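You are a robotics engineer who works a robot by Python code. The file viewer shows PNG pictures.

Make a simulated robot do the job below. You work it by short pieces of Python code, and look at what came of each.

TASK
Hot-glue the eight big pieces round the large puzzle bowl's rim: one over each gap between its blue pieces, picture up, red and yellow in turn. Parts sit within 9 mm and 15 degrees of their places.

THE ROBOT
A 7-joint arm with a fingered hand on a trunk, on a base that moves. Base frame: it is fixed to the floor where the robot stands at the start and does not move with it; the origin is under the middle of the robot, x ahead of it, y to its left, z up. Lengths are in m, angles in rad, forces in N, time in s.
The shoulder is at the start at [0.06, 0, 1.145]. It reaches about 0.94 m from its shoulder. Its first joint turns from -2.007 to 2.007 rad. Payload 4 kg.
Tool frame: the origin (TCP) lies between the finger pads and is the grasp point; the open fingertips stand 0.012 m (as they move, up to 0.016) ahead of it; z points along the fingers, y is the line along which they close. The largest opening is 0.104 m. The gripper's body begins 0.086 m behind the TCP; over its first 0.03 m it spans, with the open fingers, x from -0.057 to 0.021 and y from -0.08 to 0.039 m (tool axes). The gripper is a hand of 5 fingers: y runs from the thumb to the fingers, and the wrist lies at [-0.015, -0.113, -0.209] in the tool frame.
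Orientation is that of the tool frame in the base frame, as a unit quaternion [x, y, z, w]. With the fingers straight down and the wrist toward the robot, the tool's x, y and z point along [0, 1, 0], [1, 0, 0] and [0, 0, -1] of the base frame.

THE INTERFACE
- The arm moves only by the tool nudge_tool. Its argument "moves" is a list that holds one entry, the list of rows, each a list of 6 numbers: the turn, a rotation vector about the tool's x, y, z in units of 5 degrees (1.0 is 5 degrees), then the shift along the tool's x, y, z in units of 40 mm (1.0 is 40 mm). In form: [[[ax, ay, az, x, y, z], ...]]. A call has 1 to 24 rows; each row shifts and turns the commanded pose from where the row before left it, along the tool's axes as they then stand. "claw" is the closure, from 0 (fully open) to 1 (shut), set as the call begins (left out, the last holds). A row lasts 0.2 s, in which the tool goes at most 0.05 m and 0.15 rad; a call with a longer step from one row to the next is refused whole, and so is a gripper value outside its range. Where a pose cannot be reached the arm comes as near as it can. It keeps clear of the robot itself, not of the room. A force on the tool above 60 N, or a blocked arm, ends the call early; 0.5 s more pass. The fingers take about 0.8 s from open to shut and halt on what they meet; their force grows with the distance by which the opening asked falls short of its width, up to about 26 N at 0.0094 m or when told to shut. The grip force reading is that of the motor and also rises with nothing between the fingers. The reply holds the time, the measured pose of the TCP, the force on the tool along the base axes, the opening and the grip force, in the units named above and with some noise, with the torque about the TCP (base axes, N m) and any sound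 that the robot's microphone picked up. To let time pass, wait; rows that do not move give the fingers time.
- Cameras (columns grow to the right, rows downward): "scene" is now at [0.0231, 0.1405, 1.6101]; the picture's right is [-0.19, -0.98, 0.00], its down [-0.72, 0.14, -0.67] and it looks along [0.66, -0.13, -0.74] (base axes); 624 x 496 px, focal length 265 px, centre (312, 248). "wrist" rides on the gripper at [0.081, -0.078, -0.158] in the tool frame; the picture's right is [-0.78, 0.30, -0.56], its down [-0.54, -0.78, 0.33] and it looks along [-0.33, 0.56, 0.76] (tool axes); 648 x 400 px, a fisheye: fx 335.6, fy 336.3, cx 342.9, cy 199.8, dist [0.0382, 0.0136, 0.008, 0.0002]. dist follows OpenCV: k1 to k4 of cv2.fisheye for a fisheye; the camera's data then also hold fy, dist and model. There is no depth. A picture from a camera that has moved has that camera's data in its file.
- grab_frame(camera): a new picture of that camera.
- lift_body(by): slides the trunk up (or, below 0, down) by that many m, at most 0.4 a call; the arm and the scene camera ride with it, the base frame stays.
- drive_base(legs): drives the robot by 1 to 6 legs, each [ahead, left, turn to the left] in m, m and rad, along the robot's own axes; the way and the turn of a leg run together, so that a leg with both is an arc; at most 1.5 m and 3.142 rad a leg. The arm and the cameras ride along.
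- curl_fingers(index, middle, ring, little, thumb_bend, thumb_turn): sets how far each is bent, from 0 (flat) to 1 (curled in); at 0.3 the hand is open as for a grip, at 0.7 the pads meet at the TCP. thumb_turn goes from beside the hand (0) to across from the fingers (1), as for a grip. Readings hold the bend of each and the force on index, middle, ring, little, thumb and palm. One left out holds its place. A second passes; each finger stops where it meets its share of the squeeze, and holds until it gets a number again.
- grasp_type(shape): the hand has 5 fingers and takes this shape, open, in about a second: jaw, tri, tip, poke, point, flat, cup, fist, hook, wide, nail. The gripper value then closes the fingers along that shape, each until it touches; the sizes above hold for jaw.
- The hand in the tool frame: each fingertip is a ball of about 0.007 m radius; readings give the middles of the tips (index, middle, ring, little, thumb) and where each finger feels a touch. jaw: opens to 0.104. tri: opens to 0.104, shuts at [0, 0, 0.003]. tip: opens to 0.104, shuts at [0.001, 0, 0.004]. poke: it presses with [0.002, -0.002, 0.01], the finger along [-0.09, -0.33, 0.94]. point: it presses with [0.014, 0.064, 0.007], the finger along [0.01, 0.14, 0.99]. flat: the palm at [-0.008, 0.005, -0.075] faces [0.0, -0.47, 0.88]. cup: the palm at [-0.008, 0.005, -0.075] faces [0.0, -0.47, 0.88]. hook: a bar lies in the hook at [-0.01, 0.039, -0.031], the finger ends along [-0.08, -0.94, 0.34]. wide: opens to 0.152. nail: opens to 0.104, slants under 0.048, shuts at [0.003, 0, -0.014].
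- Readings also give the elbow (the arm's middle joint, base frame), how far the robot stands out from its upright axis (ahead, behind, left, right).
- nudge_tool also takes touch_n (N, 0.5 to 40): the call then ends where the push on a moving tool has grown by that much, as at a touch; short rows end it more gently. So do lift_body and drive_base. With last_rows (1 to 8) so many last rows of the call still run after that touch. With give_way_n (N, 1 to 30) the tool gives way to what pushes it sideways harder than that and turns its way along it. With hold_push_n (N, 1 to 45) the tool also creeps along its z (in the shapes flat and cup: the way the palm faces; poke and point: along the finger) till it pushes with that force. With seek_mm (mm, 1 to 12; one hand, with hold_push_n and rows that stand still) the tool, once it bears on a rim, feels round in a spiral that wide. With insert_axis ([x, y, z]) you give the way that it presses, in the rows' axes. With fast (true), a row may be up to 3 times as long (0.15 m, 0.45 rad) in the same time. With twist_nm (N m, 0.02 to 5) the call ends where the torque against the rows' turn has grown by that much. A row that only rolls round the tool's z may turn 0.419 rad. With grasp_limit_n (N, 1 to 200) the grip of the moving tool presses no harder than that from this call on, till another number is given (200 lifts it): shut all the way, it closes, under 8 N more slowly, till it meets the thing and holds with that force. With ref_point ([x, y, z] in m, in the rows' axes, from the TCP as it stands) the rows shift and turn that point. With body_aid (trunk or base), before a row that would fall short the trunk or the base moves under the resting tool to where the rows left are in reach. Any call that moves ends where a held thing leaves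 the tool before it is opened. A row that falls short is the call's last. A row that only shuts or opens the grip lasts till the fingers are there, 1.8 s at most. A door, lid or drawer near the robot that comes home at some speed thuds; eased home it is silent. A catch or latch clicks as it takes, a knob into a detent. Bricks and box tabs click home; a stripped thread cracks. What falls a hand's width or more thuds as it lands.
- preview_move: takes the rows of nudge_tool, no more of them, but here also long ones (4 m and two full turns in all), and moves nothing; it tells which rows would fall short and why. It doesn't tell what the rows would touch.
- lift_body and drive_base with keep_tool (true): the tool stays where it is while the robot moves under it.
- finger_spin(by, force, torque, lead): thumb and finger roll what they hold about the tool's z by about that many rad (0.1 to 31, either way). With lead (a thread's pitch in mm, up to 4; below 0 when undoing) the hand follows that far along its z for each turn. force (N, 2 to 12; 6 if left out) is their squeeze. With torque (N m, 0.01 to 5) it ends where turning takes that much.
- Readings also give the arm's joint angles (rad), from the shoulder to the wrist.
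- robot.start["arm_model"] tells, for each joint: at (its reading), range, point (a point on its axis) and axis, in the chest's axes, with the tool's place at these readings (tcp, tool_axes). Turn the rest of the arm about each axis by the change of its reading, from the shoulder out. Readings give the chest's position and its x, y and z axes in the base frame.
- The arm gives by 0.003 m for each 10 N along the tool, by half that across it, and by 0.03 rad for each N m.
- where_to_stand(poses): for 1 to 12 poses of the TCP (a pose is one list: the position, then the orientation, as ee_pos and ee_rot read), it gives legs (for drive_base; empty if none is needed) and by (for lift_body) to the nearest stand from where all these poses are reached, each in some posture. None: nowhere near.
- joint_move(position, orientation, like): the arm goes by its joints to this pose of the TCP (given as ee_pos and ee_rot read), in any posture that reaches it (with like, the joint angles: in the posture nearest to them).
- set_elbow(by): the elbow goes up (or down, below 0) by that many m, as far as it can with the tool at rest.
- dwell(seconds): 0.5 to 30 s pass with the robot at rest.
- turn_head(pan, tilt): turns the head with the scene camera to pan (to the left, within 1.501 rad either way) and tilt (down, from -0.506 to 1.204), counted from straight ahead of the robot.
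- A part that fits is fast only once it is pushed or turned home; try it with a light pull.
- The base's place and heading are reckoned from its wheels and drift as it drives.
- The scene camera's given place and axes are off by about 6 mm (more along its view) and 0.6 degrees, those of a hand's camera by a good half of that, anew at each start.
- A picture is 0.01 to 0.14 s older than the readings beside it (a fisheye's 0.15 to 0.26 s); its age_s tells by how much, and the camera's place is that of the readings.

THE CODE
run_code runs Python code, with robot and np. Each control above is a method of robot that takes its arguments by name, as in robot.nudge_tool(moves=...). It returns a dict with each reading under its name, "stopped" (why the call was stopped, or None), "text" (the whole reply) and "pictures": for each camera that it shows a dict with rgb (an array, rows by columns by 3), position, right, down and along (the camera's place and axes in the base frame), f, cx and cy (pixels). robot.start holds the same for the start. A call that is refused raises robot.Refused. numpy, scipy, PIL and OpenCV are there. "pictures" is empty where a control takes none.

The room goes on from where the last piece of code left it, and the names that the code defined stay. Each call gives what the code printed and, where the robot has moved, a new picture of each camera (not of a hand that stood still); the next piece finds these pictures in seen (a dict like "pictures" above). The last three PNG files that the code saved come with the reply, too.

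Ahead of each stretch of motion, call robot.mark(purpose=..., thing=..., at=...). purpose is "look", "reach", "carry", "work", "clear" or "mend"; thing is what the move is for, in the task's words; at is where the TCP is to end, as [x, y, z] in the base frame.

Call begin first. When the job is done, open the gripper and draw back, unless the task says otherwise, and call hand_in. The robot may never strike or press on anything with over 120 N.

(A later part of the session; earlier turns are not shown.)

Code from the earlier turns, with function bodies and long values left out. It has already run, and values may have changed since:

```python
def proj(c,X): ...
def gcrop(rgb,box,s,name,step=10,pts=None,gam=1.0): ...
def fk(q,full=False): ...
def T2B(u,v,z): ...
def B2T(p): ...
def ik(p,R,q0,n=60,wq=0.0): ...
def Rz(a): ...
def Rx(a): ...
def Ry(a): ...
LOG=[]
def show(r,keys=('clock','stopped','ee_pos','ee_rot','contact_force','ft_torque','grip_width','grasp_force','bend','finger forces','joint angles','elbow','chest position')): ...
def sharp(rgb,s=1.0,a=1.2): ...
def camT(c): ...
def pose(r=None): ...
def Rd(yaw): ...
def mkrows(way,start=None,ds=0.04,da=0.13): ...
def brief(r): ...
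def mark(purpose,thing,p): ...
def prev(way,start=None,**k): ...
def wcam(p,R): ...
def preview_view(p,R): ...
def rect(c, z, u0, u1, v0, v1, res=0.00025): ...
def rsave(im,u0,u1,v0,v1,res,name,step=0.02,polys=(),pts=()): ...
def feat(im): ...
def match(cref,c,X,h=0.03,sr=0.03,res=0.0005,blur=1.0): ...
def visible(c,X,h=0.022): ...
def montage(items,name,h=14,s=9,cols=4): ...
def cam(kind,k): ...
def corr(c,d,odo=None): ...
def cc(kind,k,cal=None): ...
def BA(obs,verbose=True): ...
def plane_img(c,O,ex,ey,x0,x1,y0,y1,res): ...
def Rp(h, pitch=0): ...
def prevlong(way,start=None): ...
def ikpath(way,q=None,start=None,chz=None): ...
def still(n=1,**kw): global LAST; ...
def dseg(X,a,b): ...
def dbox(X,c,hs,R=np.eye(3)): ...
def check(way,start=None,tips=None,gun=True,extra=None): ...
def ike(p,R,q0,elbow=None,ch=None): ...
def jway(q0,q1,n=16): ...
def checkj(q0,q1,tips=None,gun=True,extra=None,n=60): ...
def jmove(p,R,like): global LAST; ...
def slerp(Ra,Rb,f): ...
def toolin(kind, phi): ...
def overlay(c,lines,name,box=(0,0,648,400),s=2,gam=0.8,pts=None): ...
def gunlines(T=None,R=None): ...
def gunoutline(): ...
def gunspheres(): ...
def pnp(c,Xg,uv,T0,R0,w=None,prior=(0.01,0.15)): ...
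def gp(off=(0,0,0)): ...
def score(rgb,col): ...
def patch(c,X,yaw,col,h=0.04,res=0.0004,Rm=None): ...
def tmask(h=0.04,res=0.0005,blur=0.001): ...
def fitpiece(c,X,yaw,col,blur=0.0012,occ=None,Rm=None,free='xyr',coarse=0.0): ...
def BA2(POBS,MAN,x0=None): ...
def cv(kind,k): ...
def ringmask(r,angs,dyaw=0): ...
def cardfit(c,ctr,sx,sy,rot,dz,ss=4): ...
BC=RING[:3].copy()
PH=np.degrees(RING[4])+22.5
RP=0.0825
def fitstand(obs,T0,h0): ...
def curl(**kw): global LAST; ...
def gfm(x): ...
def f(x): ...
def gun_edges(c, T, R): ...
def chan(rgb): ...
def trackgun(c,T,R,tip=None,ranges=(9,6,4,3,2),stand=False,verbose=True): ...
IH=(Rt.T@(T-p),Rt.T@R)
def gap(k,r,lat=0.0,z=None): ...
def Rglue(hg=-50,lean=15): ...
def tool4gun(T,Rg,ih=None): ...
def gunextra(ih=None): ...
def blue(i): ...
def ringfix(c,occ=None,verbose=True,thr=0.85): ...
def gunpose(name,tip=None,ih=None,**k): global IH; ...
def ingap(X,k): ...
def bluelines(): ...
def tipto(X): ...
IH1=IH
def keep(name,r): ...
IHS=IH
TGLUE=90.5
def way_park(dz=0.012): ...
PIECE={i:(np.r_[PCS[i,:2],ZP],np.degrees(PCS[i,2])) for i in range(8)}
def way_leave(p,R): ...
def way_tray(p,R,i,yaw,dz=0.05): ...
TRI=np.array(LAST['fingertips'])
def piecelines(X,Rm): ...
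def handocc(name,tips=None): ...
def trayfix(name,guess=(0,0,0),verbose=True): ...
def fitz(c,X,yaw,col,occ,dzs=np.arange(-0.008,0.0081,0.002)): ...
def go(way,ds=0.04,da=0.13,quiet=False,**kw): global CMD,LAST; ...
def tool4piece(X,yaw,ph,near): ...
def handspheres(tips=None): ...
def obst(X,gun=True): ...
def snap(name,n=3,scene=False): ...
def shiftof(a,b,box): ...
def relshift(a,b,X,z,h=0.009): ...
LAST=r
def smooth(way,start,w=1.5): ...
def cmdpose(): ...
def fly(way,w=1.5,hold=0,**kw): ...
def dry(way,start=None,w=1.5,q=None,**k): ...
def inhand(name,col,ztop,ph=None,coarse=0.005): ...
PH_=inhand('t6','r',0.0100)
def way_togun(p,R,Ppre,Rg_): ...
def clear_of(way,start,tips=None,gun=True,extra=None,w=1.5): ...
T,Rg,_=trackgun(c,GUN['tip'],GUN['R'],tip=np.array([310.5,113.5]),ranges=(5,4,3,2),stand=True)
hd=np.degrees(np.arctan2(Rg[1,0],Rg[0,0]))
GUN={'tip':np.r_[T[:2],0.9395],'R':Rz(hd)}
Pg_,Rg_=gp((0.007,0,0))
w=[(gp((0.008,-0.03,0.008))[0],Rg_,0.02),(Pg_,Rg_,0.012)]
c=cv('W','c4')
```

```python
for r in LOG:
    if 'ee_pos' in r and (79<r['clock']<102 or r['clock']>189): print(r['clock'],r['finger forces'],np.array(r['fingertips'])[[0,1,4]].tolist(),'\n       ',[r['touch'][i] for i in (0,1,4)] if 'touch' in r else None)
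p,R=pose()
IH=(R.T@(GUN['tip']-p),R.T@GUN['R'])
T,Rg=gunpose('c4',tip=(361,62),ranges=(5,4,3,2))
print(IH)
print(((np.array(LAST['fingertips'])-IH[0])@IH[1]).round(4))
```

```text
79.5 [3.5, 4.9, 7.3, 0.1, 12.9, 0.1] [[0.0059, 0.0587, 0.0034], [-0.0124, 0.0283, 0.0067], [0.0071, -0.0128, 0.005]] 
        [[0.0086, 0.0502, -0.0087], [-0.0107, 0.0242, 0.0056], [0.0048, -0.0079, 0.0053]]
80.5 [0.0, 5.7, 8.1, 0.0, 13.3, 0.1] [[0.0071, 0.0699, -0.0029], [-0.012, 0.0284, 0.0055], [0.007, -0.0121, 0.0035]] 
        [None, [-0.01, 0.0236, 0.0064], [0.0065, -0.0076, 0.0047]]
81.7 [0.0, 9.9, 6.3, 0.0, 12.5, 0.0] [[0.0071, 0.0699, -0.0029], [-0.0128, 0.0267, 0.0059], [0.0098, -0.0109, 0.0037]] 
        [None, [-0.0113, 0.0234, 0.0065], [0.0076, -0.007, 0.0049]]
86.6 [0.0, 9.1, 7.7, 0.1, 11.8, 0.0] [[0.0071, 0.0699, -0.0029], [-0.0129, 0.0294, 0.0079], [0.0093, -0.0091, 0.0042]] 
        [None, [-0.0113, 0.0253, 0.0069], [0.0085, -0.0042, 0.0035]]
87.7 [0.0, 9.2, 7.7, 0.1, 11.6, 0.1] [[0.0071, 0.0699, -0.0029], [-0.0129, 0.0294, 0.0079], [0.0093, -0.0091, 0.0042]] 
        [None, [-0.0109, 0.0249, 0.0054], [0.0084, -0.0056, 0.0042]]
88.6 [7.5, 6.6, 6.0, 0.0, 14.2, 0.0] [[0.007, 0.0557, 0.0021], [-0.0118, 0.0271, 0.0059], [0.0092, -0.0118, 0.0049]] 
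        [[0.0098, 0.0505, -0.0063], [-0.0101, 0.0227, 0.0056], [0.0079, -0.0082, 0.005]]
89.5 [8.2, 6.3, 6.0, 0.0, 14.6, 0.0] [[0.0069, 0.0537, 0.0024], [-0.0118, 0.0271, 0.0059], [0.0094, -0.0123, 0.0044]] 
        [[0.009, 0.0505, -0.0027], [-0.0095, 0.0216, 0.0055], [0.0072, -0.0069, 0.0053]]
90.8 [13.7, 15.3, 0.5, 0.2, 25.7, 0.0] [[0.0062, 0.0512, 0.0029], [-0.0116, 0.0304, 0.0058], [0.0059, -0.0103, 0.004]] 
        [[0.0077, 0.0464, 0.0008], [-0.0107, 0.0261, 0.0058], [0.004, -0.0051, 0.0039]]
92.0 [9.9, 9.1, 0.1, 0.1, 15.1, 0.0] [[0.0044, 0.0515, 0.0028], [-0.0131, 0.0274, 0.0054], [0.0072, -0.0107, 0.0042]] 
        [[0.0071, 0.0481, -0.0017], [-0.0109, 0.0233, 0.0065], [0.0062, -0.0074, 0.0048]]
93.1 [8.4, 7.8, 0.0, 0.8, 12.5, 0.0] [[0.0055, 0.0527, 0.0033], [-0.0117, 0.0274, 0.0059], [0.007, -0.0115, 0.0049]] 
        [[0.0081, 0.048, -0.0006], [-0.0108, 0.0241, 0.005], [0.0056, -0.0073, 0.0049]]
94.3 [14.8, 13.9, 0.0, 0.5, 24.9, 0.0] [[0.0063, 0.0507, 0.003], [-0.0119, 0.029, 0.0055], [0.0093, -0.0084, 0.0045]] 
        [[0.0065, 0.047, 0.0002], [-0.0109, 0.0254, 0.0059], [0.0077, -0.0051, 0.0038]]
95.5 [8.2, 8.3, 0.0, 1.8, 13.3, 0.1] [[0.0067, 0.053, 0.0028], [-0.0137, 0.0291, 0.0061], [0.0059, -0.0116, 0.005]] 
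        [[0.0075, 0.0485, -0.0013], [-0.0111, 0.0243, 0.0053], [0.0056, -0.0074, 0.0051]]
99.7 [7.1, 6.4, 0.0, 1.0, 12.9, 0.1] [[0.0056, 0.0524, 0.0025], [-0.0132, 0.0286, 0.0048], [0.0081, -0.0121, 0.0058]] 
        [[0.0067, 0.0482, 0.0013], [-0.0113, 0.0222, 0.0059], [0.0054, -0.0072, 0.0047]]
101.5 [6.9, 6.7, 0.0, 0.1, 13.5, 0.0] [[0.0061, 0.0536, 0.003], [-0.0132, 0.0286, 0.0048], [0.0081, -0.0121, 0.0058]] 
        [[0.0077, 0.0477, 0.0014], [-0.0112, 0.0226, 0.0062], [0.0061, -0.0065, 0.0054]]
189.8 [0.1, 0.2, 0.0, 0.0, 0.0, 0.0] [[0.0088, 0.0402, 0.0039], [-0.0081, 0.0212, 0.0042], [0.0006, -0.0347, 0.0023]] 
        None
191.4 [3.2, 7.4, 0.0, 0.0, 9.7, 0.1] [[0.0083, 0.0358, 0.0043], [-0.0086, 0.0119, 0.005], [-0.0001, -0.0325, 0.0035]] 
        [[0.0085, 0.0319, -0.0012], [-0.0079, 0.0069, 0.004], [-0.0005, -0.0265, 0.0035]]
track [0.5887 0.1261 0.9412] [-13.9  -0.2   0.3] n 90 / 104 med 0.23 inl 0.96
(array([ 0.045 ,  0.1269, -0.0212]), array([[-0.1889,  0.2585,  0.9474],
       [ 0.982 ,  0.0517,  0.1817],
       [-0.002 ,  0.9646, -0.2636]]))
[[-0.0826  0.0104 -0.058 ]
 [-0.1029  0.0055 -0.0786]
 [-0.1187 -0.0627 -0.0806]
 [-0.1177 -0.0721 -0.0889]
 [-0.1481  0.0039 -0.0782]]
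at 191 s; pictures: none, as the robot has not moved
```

```python
p,R=pose()
tg=p+GUN['R']@np.array([-0.001,-0.007,0.0025])
mark('mend','glue gun',tg)
fly([(tg,Rg_,0.005)],hold=1,claw=0.3)
print(LAST['fingertips'])
still(4,claw=1,grasp_limit_n=12); print(LAST['fingertips'],LAST.get('touch'))
snap('c5',3)
p,R=pose()
IH=(R.T@(GUN['tip']-p),R.T@GUN['R'])
T,Rg=gunpose('c5',ranges=(6,4,3,2))
print(((np.array(LAST['fingertips'])-IH[0])@IH[1]).round(4))
overlay(cv('W','c5'),gunlines(T,Rg),'a.png')
```

```text
t=193.8 stop=None p=[0.4752 0.151  0.8719] ypr=[-10.4 -10.7  74.8] F=[-0.3 -0.6  0.5] w=0.0761 gf=0.0 bend=[0.42, 0.42, 0.95, 0.96, 0.41, 0.99] ff=[0.0, 0.0, 0.0, 0.0, 0.1, 0.0]
   q=[1.744, 1.517, 0.588, 1.995, 0.747, 0.824, -1.672] elbow=[ 0.1225 -0.1263  1.1643] chest=[0.1248 0.2177 1.1454]
   err mm [ 1.7 -0.5 -0.1] deg [ 0.03 -0.11  0.39]
   rows 4  took 2.4
[[0.0086, 0.0424, 0.0047], [-0.0082, 0.0443, 0.0037], [-0.0249, -0.007, -0.056], [-0.0364, -0.0081, -0.0608], [0.0007, -0.0452, 0.0031]]
t=196.7 stop=None p=[0.4739 0.1504 0.8701] ypr=[-10.4 -10.7  74.7] F=[ 0.5 -1.  -0.2] w=0.0425 gf=12.2 bend=[0.44, 0.63, 1.0, 1.0, 0.55, 1.0] ff=[4.4, 6.4, 0.1, 0.2, 9.7, 0.0]
   q=[1.744, 1.517, 0.586, 1.997, 0.747, 0.822, -1.672] elbow=[ 0.1223 -0.1264  1.1628] chest=[0.1249 0.2176 1.1454]
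[[0.0083, 0.0416, 0.0041], [-0.0081, 0.0172, 0.0027], [-0.0248, -0.0065, -0.0633], [-0.0354, -0.0078, -0.0693], [-0.0003, -0.027, 0.0026]] [[0.0094, 0.0362, 0.0041], [-0.008, 0.0132, 0.003], None, None, [-0.0002, -0.0217, 0.0029]]
track [0.5936 0.1373 0.9394] [-8.7  0.3  0.2] n 91 / 104 med 0.24 inl 0.98
[[-0.0798  0.0009 -0.0542]
 [-0.101  -0.0042 -0.0739]
 [-0.1265 -0.0716 -0.077 ]
 [-0.1263 -0.0802 -0.0857]
 [-0.1457 -0.001  -0.0749]]
at 197 s; pictures: scene, wrist, a.png
```

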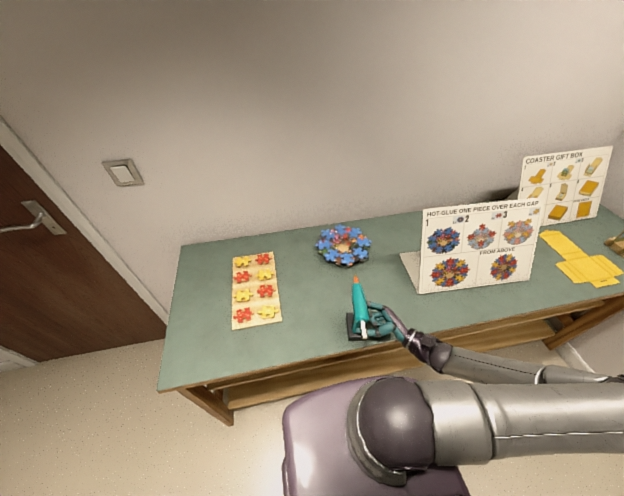

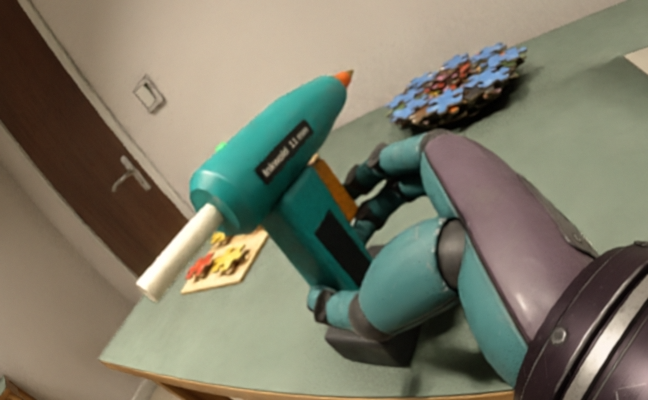

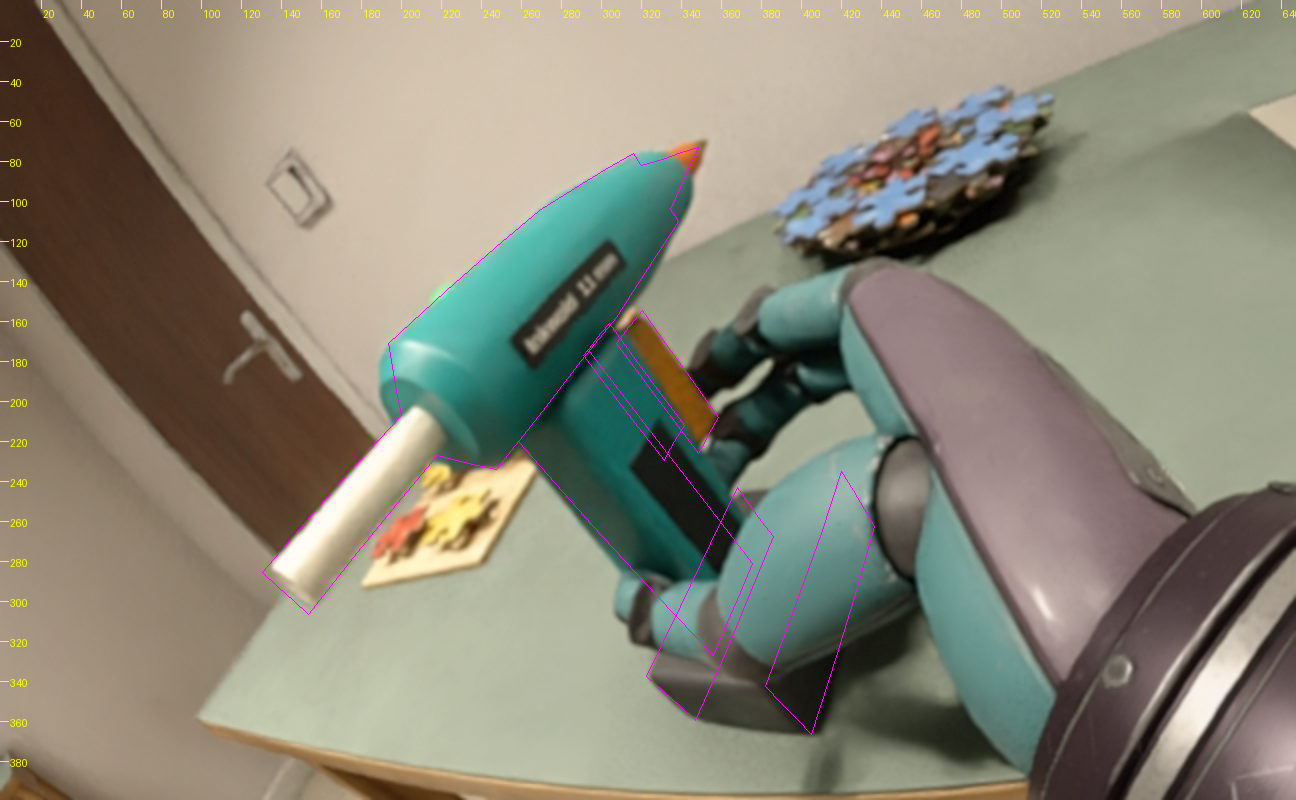

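```python
def tippx(c,T,Rg,show=None):
    # nozzle end: farthest nozzle-coloured pixel along the barrel's image direction
    a=proj(c,T+Rg@[-0.012,0,0])[0]; b=proj(c,T)[0]; d=(b-a)/np.linalg.norm(b-a); return b,d
T,Rg=gunpose('c5',tip=(352.5,69.5),ranges=(4,3,2))
GUN={'tip':T.copy(),'R':Rg.copy()}
PARK={'tip':np.array([0.622,0.145,0.9395]),'R':Rz(-3)}
def way_toglue(p,R,k,hg,lean=15,h=0.03,lat=0.011,r=0.068):
    Pn,Rn=tool4gun(gap(k,r,lat,ZR+h),Rglue(hg,lean))
    return [(p+[0.005,0,0.05],R,0.025),((p+Pn)/2+[0,0,0.10],slerp(R,Rn,0.5),0.045,0.14),(Pn+[0,0,0.025],slerp(R,Rn,0.97),0.04,0.13),(Pn,Rn,0.02)]
ZR=0.8392
def way_park2(p,R,dz=0.004):
    Pn,Rn=tool4gun(PARK['tip']+[0,0,dz],PARK['R'])
    return [(p+[-0.025,0,0.03],slerp(R,Rn,0.03),0.04),((p+Pn)/2+[0,0,0.065],slerp(R,Rn,0.5),0.07,0.26),(Pn+[0.012,0,0.03],slerp(R,Rn,0.96),0.07,0.26),(Pn,Rn,0.022)]
p,R=pose()
for hg in (-30,-50):
    print('hg',hg)
    w=way_toglue(p,R,2,hg); q1=dry(w,gun=False,extra=gunextra()); clear_of(w,(p,R),gun=False,extra=gunextra())
    st=(w[-1][0]-[0,0,0.02],w[-1][1]); w2=way_park2(*st); q2=dry(w2,start=st,q=q1,gun=False,extra=gunextra()); clear_of(w2,st,gun=False,extra=gunextra())
    print(w[-1][0],w2[-1][0])
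```

```text
track [0.5935 0.1333 0.9401] [-10.7  -0.1   0.4] n 93 / 104 med 0.26 inl 0.97
hg -30
rows 16 {'table': (0.003, 65, 0), 'bowl': (0.024, 39, 15)} ik err 0.0002 max dq/s [0.5 0.5 0.2 0.5 0.4 0.3 1.2] q end [0.86 1.08 0.46 1.5  0.86 1.07 0.53] elbow [ 0.39 -0.02  1.31]
   table [8, 30, 51, 67, 83, 100, 119, 137, 144, 145, 144, 127, 111, 96, 77, 69]
   tray [207, 209, 210, 208, 209, 211, 216, 221, 222, 219, 216, 213, 212, 209, 200, 196]
   wall [403, 401, 389, 365, 340, 317, 296, 278, 261, 246, 233, 221, 211, 200, 199, 200]
   card [179, 184, 186, 184, 182, 181, 181, 180, 162, 132, 103, 80, 64, 56, 55, 51]
   bowl [152, 166, 172, 164, 155, 150, 148, 147, 136, 117, 99, 82, 66, 51, 32, 24]
rows 10 {'bowl': (0.01, 39, 0), 'table': (0.004, 59, 9)} ik err 0.0001 max dq/s [0.6 0.6 0.3 0.5 0.4 0.4 1.6] q end [ 1.63  1.51  0.65  1.88  0.64  0.88 -1.5 ] elbow [ 0.17 -0.13  1.17]
   table [61, 85, 106, 109, 94, 69, 46, 26, 10, 4]
   tray [190, 198, 198, 200, 200, 199, 200, 203, 203, 203]
   wall [207, 223, 232, 243, 263, 292, 329, 359, 371, 375]
   card [54, 58, 78, 114, 142, 153, 160, 160, 159, 159]
   bowl [16, 40, 61, 86, 106, 114, 125, 135, 132, 131]
[0.7106 0.1652 0.9843] [0.5015 0.1467 0.8748]
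hg -50
rows 17 {'table': (0.003, 65, 0), 'bowl': (0.024, 39, 16)} ik err 0.0002 max dq/s [0.4 0.3 0.2 0.3 0.4 0.2 0.9] q end [1.01 1.05 0.68 1.83 1.23 0.61 0.27] elbow [ 0.35 -0.04  1.32]
   table [7, 29, 49, 65, 79, 95, 112, 130, 143, 145, 145, 141, 125, 110, 95, 77, 69]
   tray [207, 208, 209, 205, 203, 203, 205, 209, 211, 207, 201, 197, 193, 190, 185, 175, 170]
   wall [403, 401, 392, 370, 347, 326, 306, 289, 272, 258, 244, 232, 221, 211, 203, 202, 203]
   card [179, 184, 187, 187, 188, 190, 194, 195, 194, 184, 161, 140, 121, 106, 97, 94, 94]
   bowl [152, 165, 173, 165, 158, 154, 151, 151, 146, 131, 113, 96, 80, 65, 50, 32, 24]
rows 10 {'bowl': (0.01, 39, 0), 'table': (0.004, 60, 9)} ik err 0.0002 max dq/s [0.5 0.4 0.2 0.4 0.7 0.4 1.5] q end [ 1.62  1.5   0.64  1.88  0.66  0.88 -1.51] elbow [ 0.17 -0.13  1.17]
   table [61, 86, 108, 110, 95, 70, 47, 27, 10, 4]
   tray [163, 174, 177, 182, 187, 190, 196, 202, 203, 203]
   wall [211, 226, 234, 245, 264, 292, 328, 359, 371, 375]
   card [95, 109, 128, 154, 170, 168, 165, 161, 159, 159]
   bowl [16, 41, 63, 88, 108, 116, 126, 135, 132, 131]
[0.7164 0.1914 0.9843] [0.5015 0.1467 0.8748]
at 197 s; pictures: none, as the robot has not moved
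```

```python
p,R=pose(); w=way_toglue(p,R,2,-50)
mark('carry','glue gun',w[-1][0])
fly([(p+[0.003,0,0.035],R,0.012)],claw=1,grasp_limit_n=16); print(LAST['fingertips'],LAST.get('touch'))
snap('c6',3)
T,Rg=gunpose('c6',ranges=(8,6,4,3,2))
print(((np.array(LAST['fingertips'])-IH[0])@IH[1]).round(4))
overlay(cv('W','c6'),gunlines(T,Rg),'a.png')
```

```text
t=198.1 stop=None p=[0.477  0.1509 0.905 ] ypr=[-10.4 -10.7  74.7] F=[ 0.6  0.6 -3.2] w=0.0397 gf=16.1 bend=[0.45, 0.63, 1.0, 1.0, 0.56, 1.0] ff=[6.9, 8.5, 0.0, 0.1, 14.5, 0.1]
   q=[1.763, 1.431, 0.637, 2.066, 0.773, 0.812, -1.635] elbow=[ 0.1165 -0.1192  1.1907] chest=[0.1249 0.2177 1.1454]
   err mm [ 0.1  0.4 -0.1] deg [-0. -0.  0.]
   rows 5  took 1.4
[[0.0081, 0.0384, 0.0042], [-0.0096, 0.0161, 0.0043], [-0.0248, -0.0045, -0.065], [-0.0367, -0.0052, -0.0707], [-0.0006, -0.0273, 0.0034]] [[0.0084, 0.0352, 0.0039], [-0.0077, 0.0119, 0.0029], None, None, [-0.0023, -0.023, 0.0024]]
track [0.5943 0.1329 0.9764] [-9.2 -1.   1.9] n 90 / 104 med 0.24 inl 0.98
[[-0.0829  0.0018 -0.0548]
 [-0.1021 -0.003  -0.0752]
 [-0.1246 -0.0733 -0.0729]
 [-0.1238 -0.0823 -0.0826]
 [-0.1463 -0.0005 -0.0739]]
at 198 s; pictures: scene, wrist, a.png
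```

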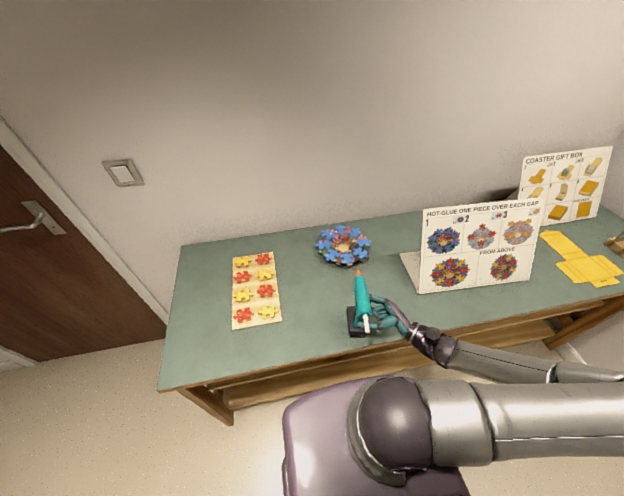

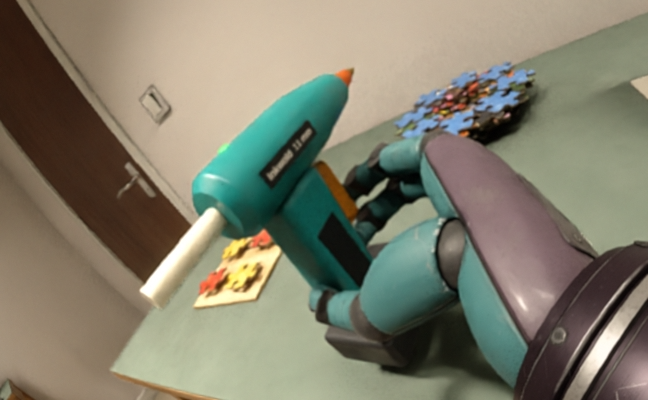

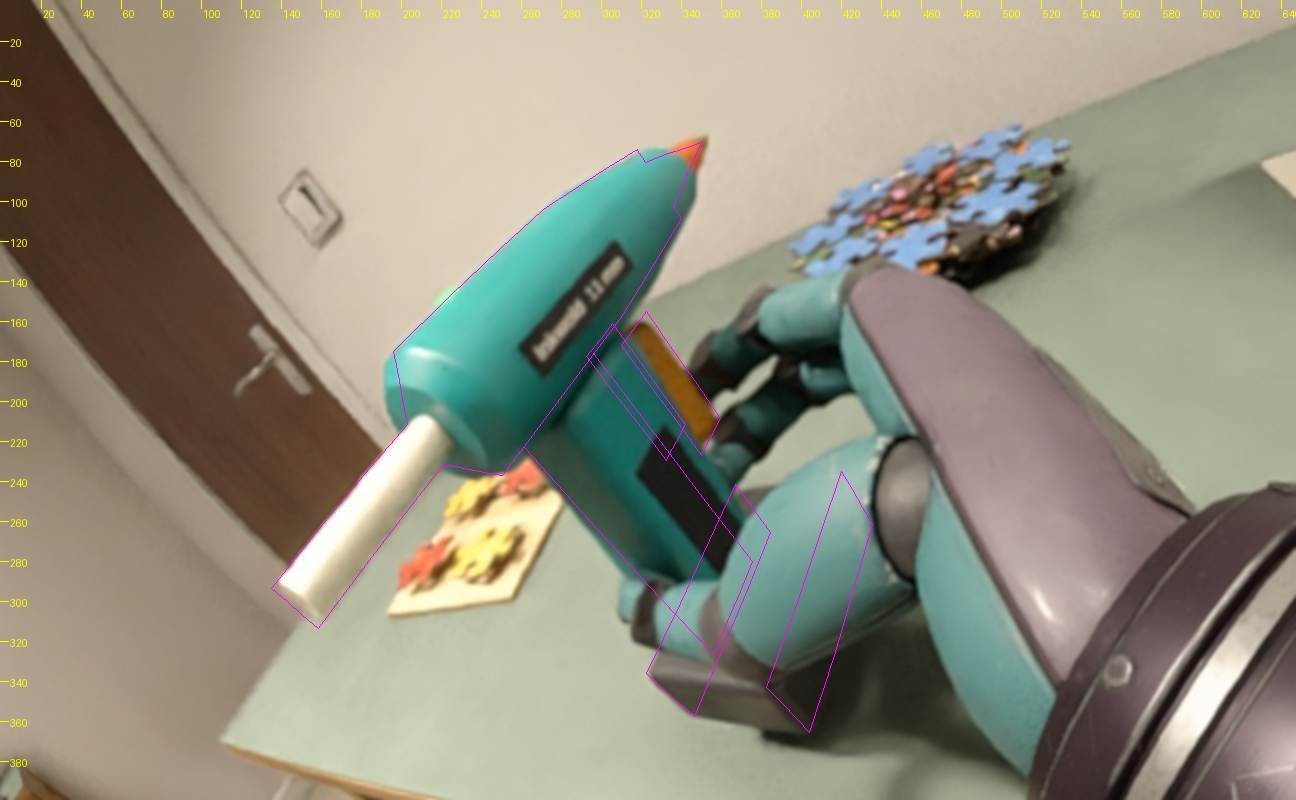

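```python
def gunpose2(name,tip=None,ranges=(9,6,4,3,2)):
    c=cv('W',name)
    if tip is None:
        T,Rg=gunpose(name,ranges=ranges,verbose=False); b,d=tippx(c,T,Rg); tip=b+4.6*d
    T,Rg=gunpose(name,tip=tip,ranges=(4,3,2)); print('   tip px',np.round(tip,1)); return T,Rg
T,Rg=gunpose2('c6')
p,R=pose(); w=way_toglue(p-[0,0,0.035],R,2,-50)[1:]
w[0]=(w[0][0],w[0][1],0.04,0.14)
dry(w,gun=False,extra=gunextra())
fly(w); print(LAST['fingertips'],LAST.get('touch'))
snap('c7',3,scene=True)
T,Rg=gunpose2('c7'); print('tip in gap',ingap(T,2))
c=cv('W','c7')
overlay(c,gunlines(T,Rg)+bluelines(),'a.png',box=(260,0,520,180),s=5,pts=np.array([gap(2,0.068,0.011),gap(2,0.068,-0.011),np.r_[T[:2],BC[2]]]))
overlay(cv('S','c7'),gunlines(T,Rg)+bluelines(),'b.png',box=(280,180,420,300),s=8)
```

```text
track [0.5944 0.1294 0.9771] [-10.9  -1.4   2.3] n 91 / 104 med 0.24 inl 0.96
   tip px [353.4  67.4]
rows 15 {'bowl': (0.024, 39, 14)} ik err 0.0002 max dq/s [0.4 0.4 0.2 0.3 0.4 0.2 0.9] q end [0.98 1.05 0.64 1.8  1.17 0.67 0.33] elbow [ 0.35 -0.04  1.32]
t=202.5 stop=None p=[0.7178 0.19   0.9839] ypr=[  8.3  71.6 131.9] F=[ 0.9  0.4 -3.5] w=0.0394 gf=16.2 bend=[0.45, 0.63, 1.0, 1.0, 0.55, 1.0] ff=[6.9, 10.2, 0.0, 0.1, 13.4, 0.0]
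   q=[0.988, 1.045, 0.646, 1.798, 1.168, 0.667, 0.332] elbow=[ 0.3491 -0.0337  1.3217] chest=[0.1259 0.2174 1.1438]
   err mm [ 0.8 -0.5 -0.8] deg [-0.17 -0.2   0.  ]
   rows 15  took 4.4
[[0.0096, 0.0386, 0.0036], [-0.0095, 0.017, 0.0038], [-0.0248, -0.0045, -0.065], [-0.0367, -0.0052, -0.0707], [0.0, -0.0262, 0.0034]] [[0.0088, 0.035, 0.0033], [-0.0074, 0.0123, 0.0026], None, None, [-0.0012, -0.0215, 0.0021]]
track [0.7913 0.1602 0.8694] [35.1 76.1 82.5] n 89 / 104 med 0.25 inl 0.97
   tip px [351.1  65.3]
tip in gap [0.0656 0.0081 0.0311]
at 203 s; pictures: scene, wrist, a.png, b.png
```

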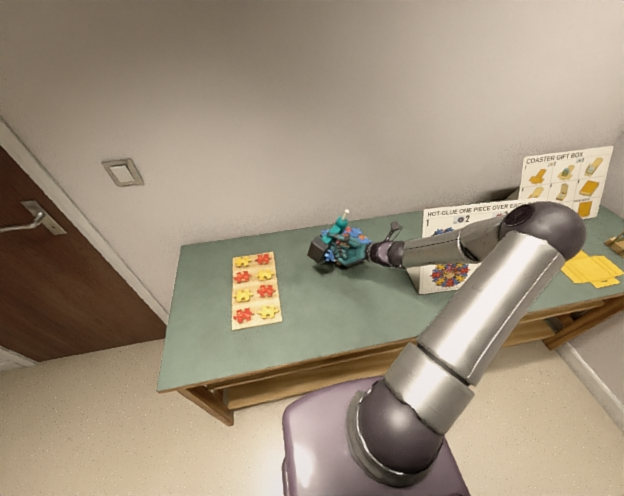

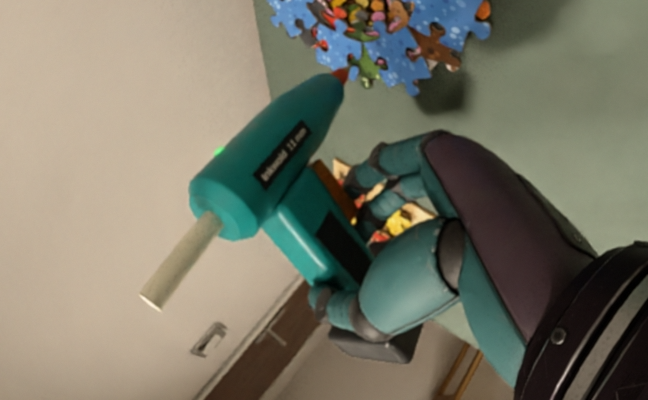

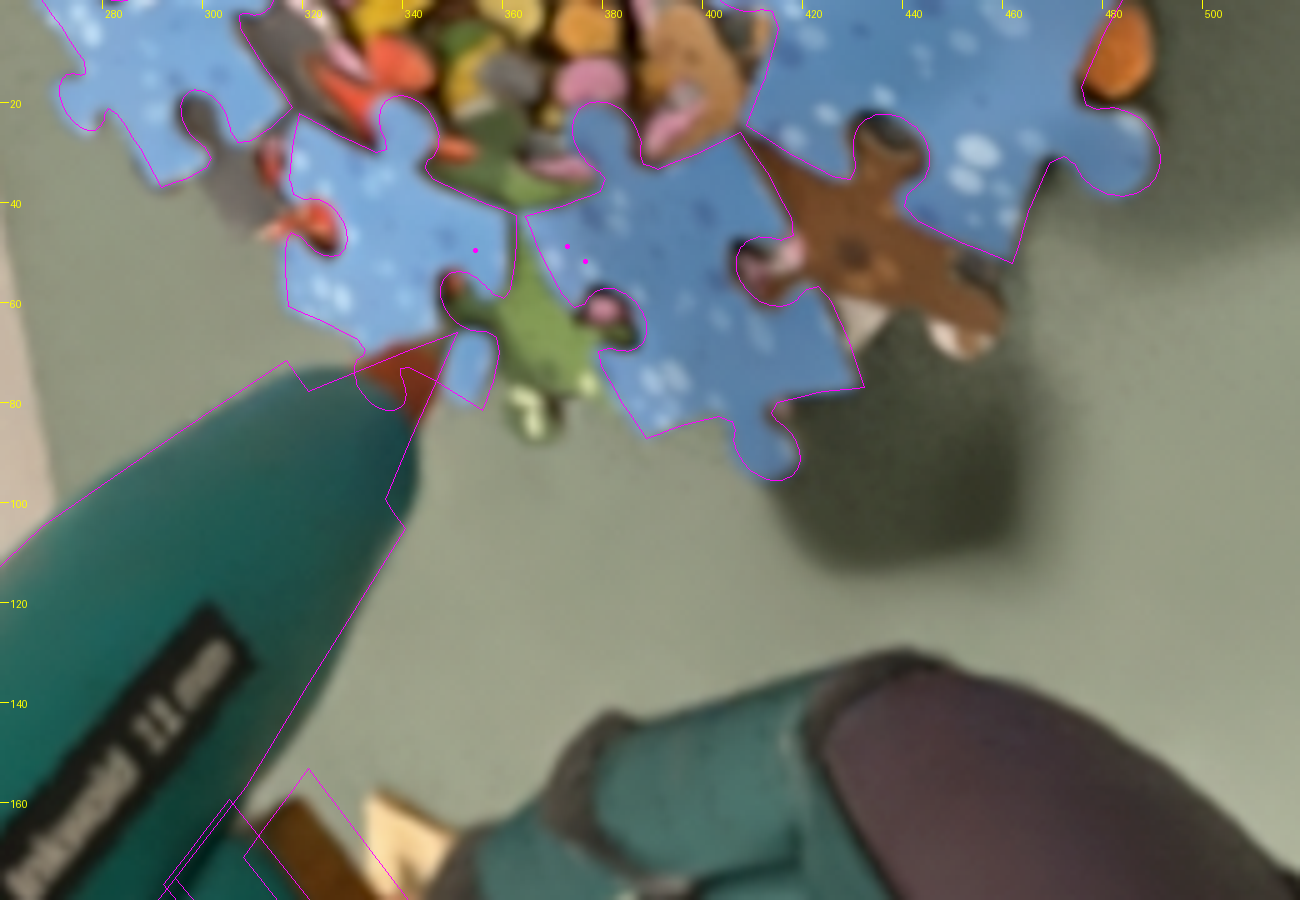

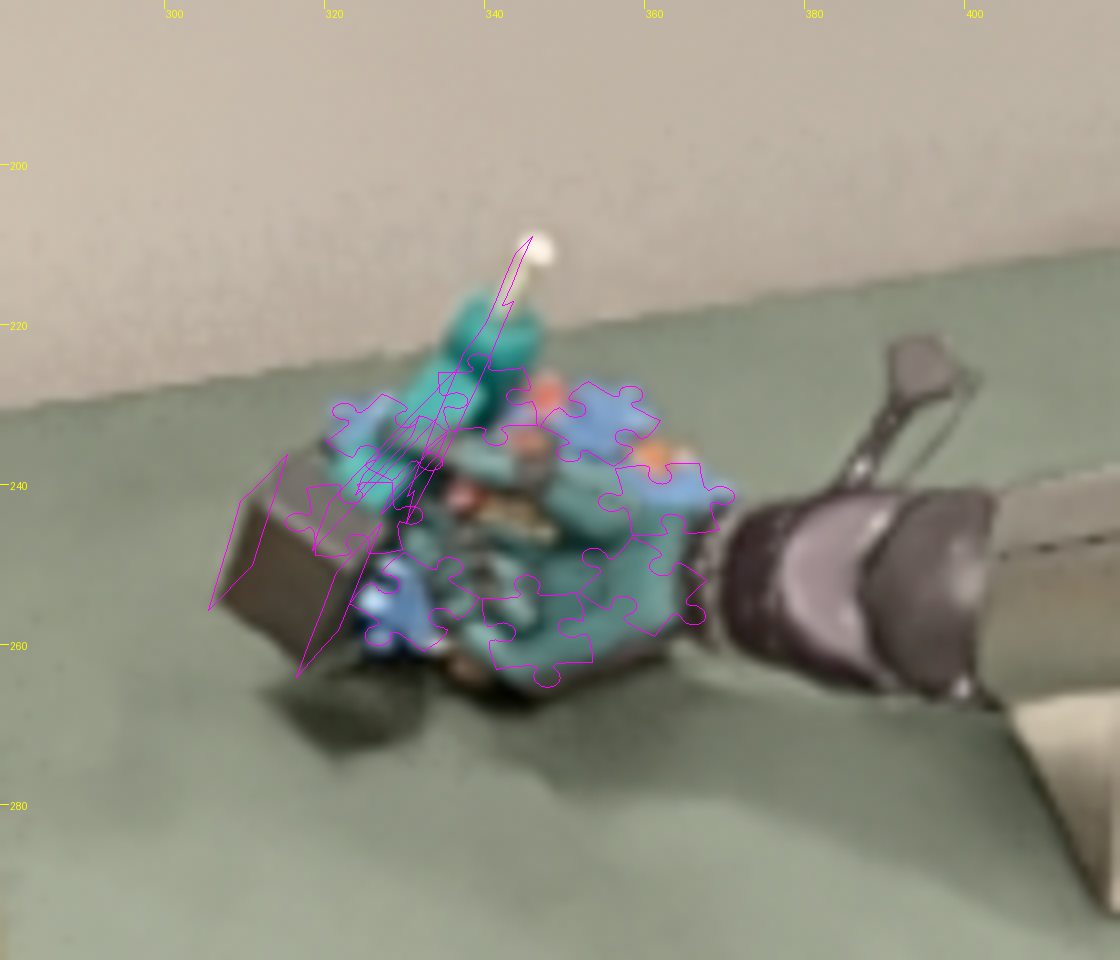

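```python
ZPICK=0.8290; ZPLACE=0.8525
def way_gun2tray(p,R,Pt,Rt):
    G=GUN['R']
    return [(p+G@[0.003,-0.012,0.002],R,0.008),(p+G@[0.008,-0.07,0.02],R,0.04),
            ((0.565,0.04,0.975),slerp(R,Rt,0.25),0.07,0.26),((0.675,0.09,1.0),slerp(R,Rt,0.65),0.07,0.26),
            ((Pt[0]-0.02,Pt[1]-0.06,0.90),slerp(R,Rt,0.98),0.085,0.26),(Pt,Rt,0.045)]
def pickpose(X,yaw,z,near=0):
    P_,R_=tool4piece(X,yaw,(np.array([0,-0.003,0.01]),Rd(0).T@Rz(90)),near); P_[2]=z; return P_,R_
def way_tray2bowl(p,R,Pp,Rq):
    m=slerp(R,Rq,0.0)
    return [(p+[0,-0.002,0.025],R,0.02),(np.r_[p[:2]*0.75+Pp[:2]*0.25,0.885],slerp(R,Rq,0.25),0.07,0.26),(np.r_[p[:2]*0.12+Pp[:2]*0.88,0.888],slerp(R,Rq,0.92),0.07,0.26),(Pp+[0,0,0.016],Rq,0.03),(Pp,Rq,0.009)]
p,R=pose(); st=(p-[0,0,0.022],R)
w2=way_park2(*st,dz=0.001); q2=dry(w2,start=st,gun=False,extra=gunextra())
GUNs=GUN; GUN=dict(PARK)
Pt,Rt=pickpose(*PIECE[1],0.848)
w3=way_gun2tray(*w2[-1][:2],Pt,Rt); q3=dry(w3,start=w2[-1][:2],q=q2,tips=TRI); clear_of(w3,w2[-1][:2],tips=TRI)
Pp,Rq=tool4piece(gap(2,RP),PH+90,PH_,16); Pp[2]=ZPLACE
st=(np.r_[Pt[:2],ZPICK],Rt); w4=way_tray2bowl(*st,Pp,Rq); q4=dry(w4,start=st,q=q3); clear_of(w4,st)
print(Pt,Pp)
```

```text
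rows 10 {'bowl': (0.008, 39, 0), 'table': (0.0, 66, 9)} ik err 0.0002 max dq/s [0.5 0.4 0.2 0.4 0.7 0.3 1.4] q end [ 1.61  1.5   0.64  1.86  0.63  0.89 -1.45] elbow [ 0.17 -0.13  1.17]
rows 14 {'gun': (0.012, 0, 0), 'tray': (0.023, 20, 13)} ik err 0.0001 max dq/s [2.7 0.9 2.4 0.8 0.5 1.2 1. ] q end [-0.69  1.18 -0.59  1.28  0.85  0.25 -0.16] elbow [0.43 0.42 1.28]
   table [40, 42, 49, 74, 131, 165, 179, 175, 151, 124, 98, 71, 46, 36]
   tray [231, 240, 266, 304, 340, 350, 336, 294, 224, 153, 92, 56, 33, 23]
   wall [429, 428, 426, 416, 384, 339, 287, 243, 209, 176, 145, 125, 115, 111]
   card [155, 147, 127, 101, 85, 78, 92, 137, 209, 281, 363, 421, 453, 466]
   bowl [143, 140, 138, 136, 136, 136, 135, 130, 106, 89, 118, 151, 161, 168]
   gun [12, 16, 29, 46, 69, 73, 62, 39, 54, 127, 179, 221, 238, 246]
rows 9 {'table': (0.024, 5, 0), 'tray': (0.008, 5, 0), 'bowl': (-0.004, 5, 8)} ik err 0.0001 max dq/s [1.6 0.7 1.4 0.5 0.4 0.3 1.4] q end [ 0.36  1.03  0.3   1.46  0.58  0.13 -1.11] elbow [0.47 0.11 1.33]
   table [24, 44, 67, 75, 74, 64, 52, 44, 41]
   tray [8, 28, 51, 88, 136, 166, 172, 171, 170]
   wall [130, 130, 134, 138, 142, 144, 145, 145, 145]
   card [465, 451, 397, 322, 250, 208, 196, 195, 195]
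   bowl [162, 160, 134, 76, 31, 19, 7, -1, -4]
   gun [241, 236, 203, 157, 122, 106, 97, 92, 90]
[0.8196 0.4188 0.848 ] [0.7999 0.1809 0.8525]
at 203 s; pictures: none, as the robot has not moved
```

```python
def way_gun2tray(p,R,Pt,Rt):
    G=GUN['R']
    return [(p+G@[0.003,-0.012,0.002],R,0.008),(p+G@[0.008,-0.07,0.02],R,0.04),
            ((0.575,0.04,0.985),slerp(R,Rt,0.25),0.07,0.26),((0.69,0.085,1.02),slerp(R,Rt,0.65),0.07,0.26),
            ((min(0.76,Pt[0]+0.07),0.24,0.985),slerp(R,Rt,0.85),0.075,0.26),
            ((Pt[0]-0.005,Pt[1]-0.04,0.895),slerp(R,Rt,0.99),0.085,0.26),(Pt,Rt,0.045)]
w3=way_gun2tray(*w2[-1][:2],Pt,Rt); q3=dry(w3,start=w2[-1][:2],q=q2,tips=TRI); clear_of(w3,w2[-1][:2],tips=TRI)
P_,R_=tipto(gap(2,0.068,0.011,ZR+0.008))
mark('work','glue gun',P_)
fly([(P_,R_,0.012)])
snap('c8',3)
T,Rg=gunpose2('c8'); print('tip in gap',ingap(T,2))
c=cv('W','c8')
overlay(c,[],'a.png',box=(300,20,430,110),s=10,pts=np.array([gap(2,0.068,0.011),gap(2,0.068,-0.011),np.r_[T[:2],BC[2]],T]))
```

```text
rows 14 {'gun': (0.012, 0, 0), 'tray': (0.023, 20, 13)} ik err 0.0001 max dq/s [2.3 1.  1.7 0.8 0.3 1.1 1.1] q end [-0.64  1.16 -0.49  1.28  0.58  0.21  0.03] elbow [0.44 0.41 1.29]
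   table [40, 42, 50, 79, 139, 177, 197, 199, 186, 162, 122, 81, 48, 36]
   tray [231, 241, 269, 307, 344, 356, 347, 312, 252, 189, 119, 67, 35, 23]
   wall [429, 428, 426, 413, 376, 328, 272, 228, 196, 167, 140, 119, 112, 111]
   card [155, 147, 125, 99, 82, 75, 88, 133, 204, 279, 352, 419, 454, 466]
   bowl [143, 140, 138, 135, 137, 144, 153, 154, 141, 121, 124, 156, 164, 168]
   gun [12, 17, 30, 47, 70, 79, 77, 66, 76, 129, 185, 225, 241, 246]
t=203.7 stop=None p=[0.716  0.1915 0.9631] ypr=[  8.3  71.6 131.9] F=[-0.3 -0.1 -3.4] w=0.0398 gf=15.9 bend=[0.45, 0.63, 1.0, 1.0, 0.56, 1.0] ff=[7.0, 10.8, 0.1, 0.0, 13.7, 0.0]
   q=[0.988, 1.103, 0.642, 1.789, 1.176, 0.649, 0.276] elbow=[ 0.3545 -0.0429  1.3036] chest=[0.1259 0.2174 1.1438]
   err mm [ 1.5 -0.1  0.8] deg [-0. -0.  0.]
   rows 4  took 1.2
track [0.7896 0.1618 0.8482] [35.8 77.  82. ] n 95 / 104 med 0.3 inl 0.97
   tip px [351.1  65.1]
tip in gap [0.0676 0.0093 0.0099]
at 204 s; pictures: scene, wrist, a.png
```

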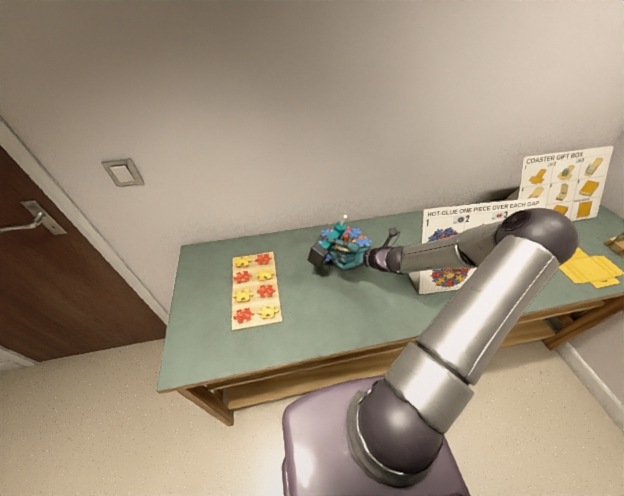

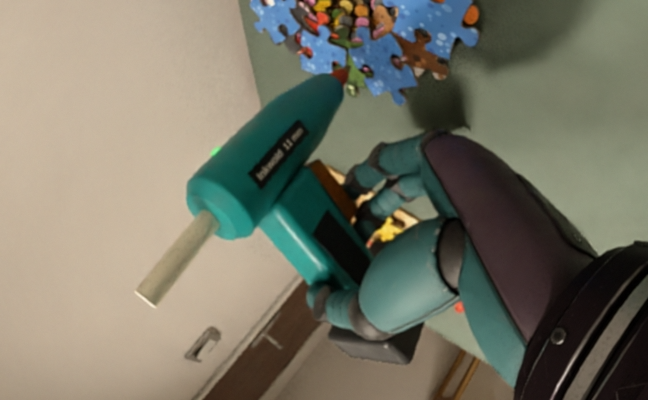

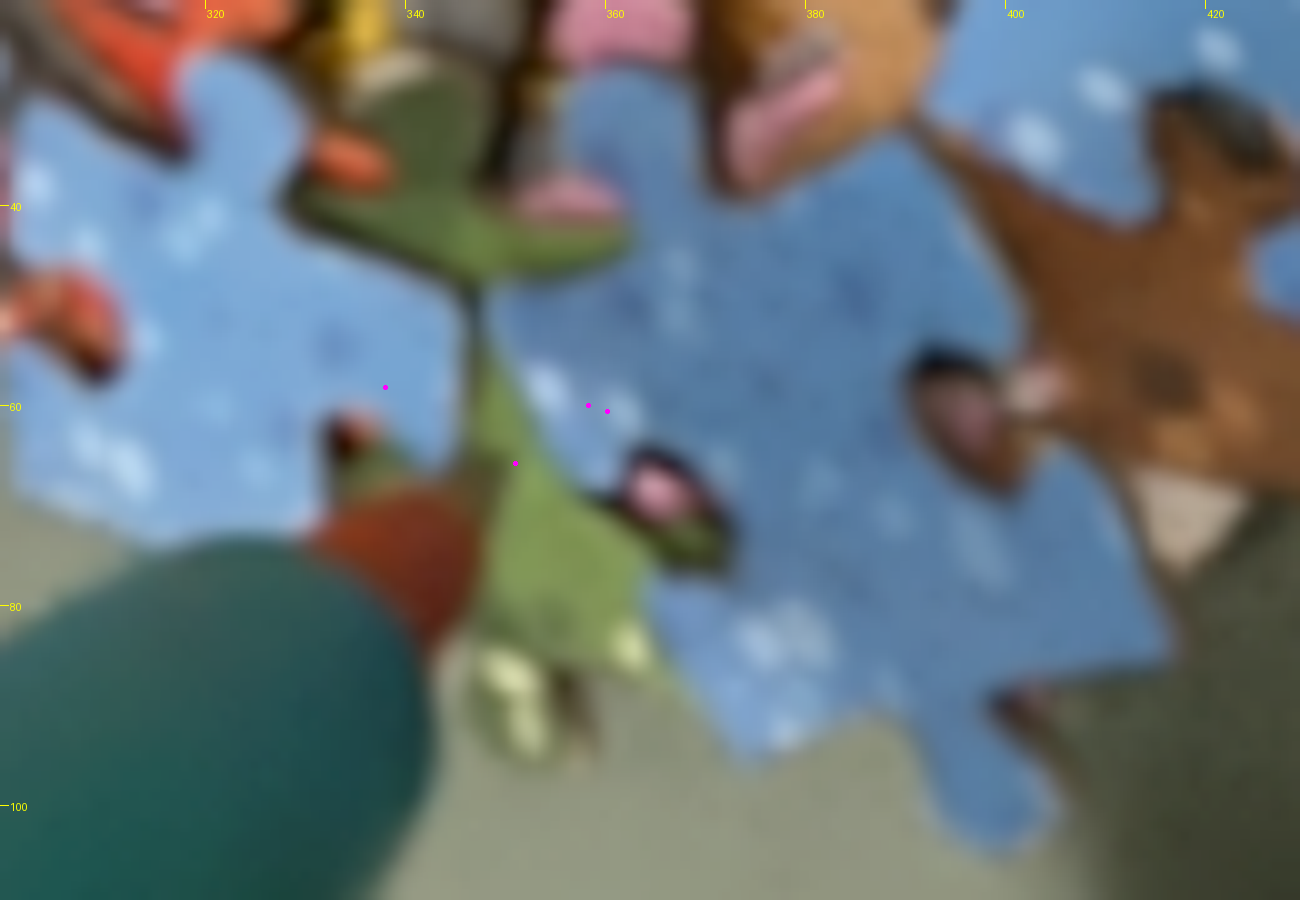

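```python
P1,R1=tipto(gap(2,0.0678,0.0105,ZR+0.008)); P2,_=tipto(gap(2,0.0678,-0.010,ZR+0.008))
mark('work','glue',P2)
p,R=cmdpose()
TG0=LAST['clock']
go([(p+(P1-p)*f,R1) for f in (0.3,0.6,1.0)]+[(P2,R1,0.0045)],claw=1,grasp_limit_n=200)
print(LAST['fingertips'],LAST.get('touch'))
snap('c9',3)
T,Rg=gunpose2('c9'); print('tip in gap',ingap(T,2))
c=cv('W','c9')
overlay(c,[],'a.png',box=(300,20,430,110),s=10,pts=np.array([gap(2,0.068,0.011),gap(2,0.068,-0.011),np.r_[T[:2],BC[2]],T]))
```

```text
t=205.9 stop=None p=[0.7346 0.1974 0.9628] ypr=[  8.3  71.6 131.9] F=[ 0.1  0.1 -4.2] w=0.0363 gf=26.0 bend=[0.46, 0.63, 1.0, 1.0, 0.56, 1.0] ff=[9.7, 16.8, 0.0, 0.0, 21.7, 0.0]
   q=[0.941, 1.121, 0.642, 1.733, 1.175, 0.641, 0.312] elbow=[ 0.3697 -0.0339  1.297 ] chest=[0.126  0.2174 1.1438]
   err mm [0.2 0.4 0.2] deg [0. 0. 0.]
[[0.0087, 0.0372, 0.0041], [-0.0075, 0.017, 0.0031], [-0.0248, -0.0045, -0.065], [-0.0367, -0.0052, -0.0707], [0.0009, -0.0247, 0.0035]] [[0.0087, 0.0334, 0.0043], [-0.0072, 0.013, 0.0031], None, None, [-0.0003, -0.0209, 0.0029]]
track [0.8103 0.1667 0.8483] [32.6 76.6 78.8] n 93 / 104 med 0.26 inl 0.94
   tip px [348.7  64.5]
tip in gap [ 0.0666 -0.0119  0.01  ]
at 206 s; pictures: scene, wrist, a.png
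```

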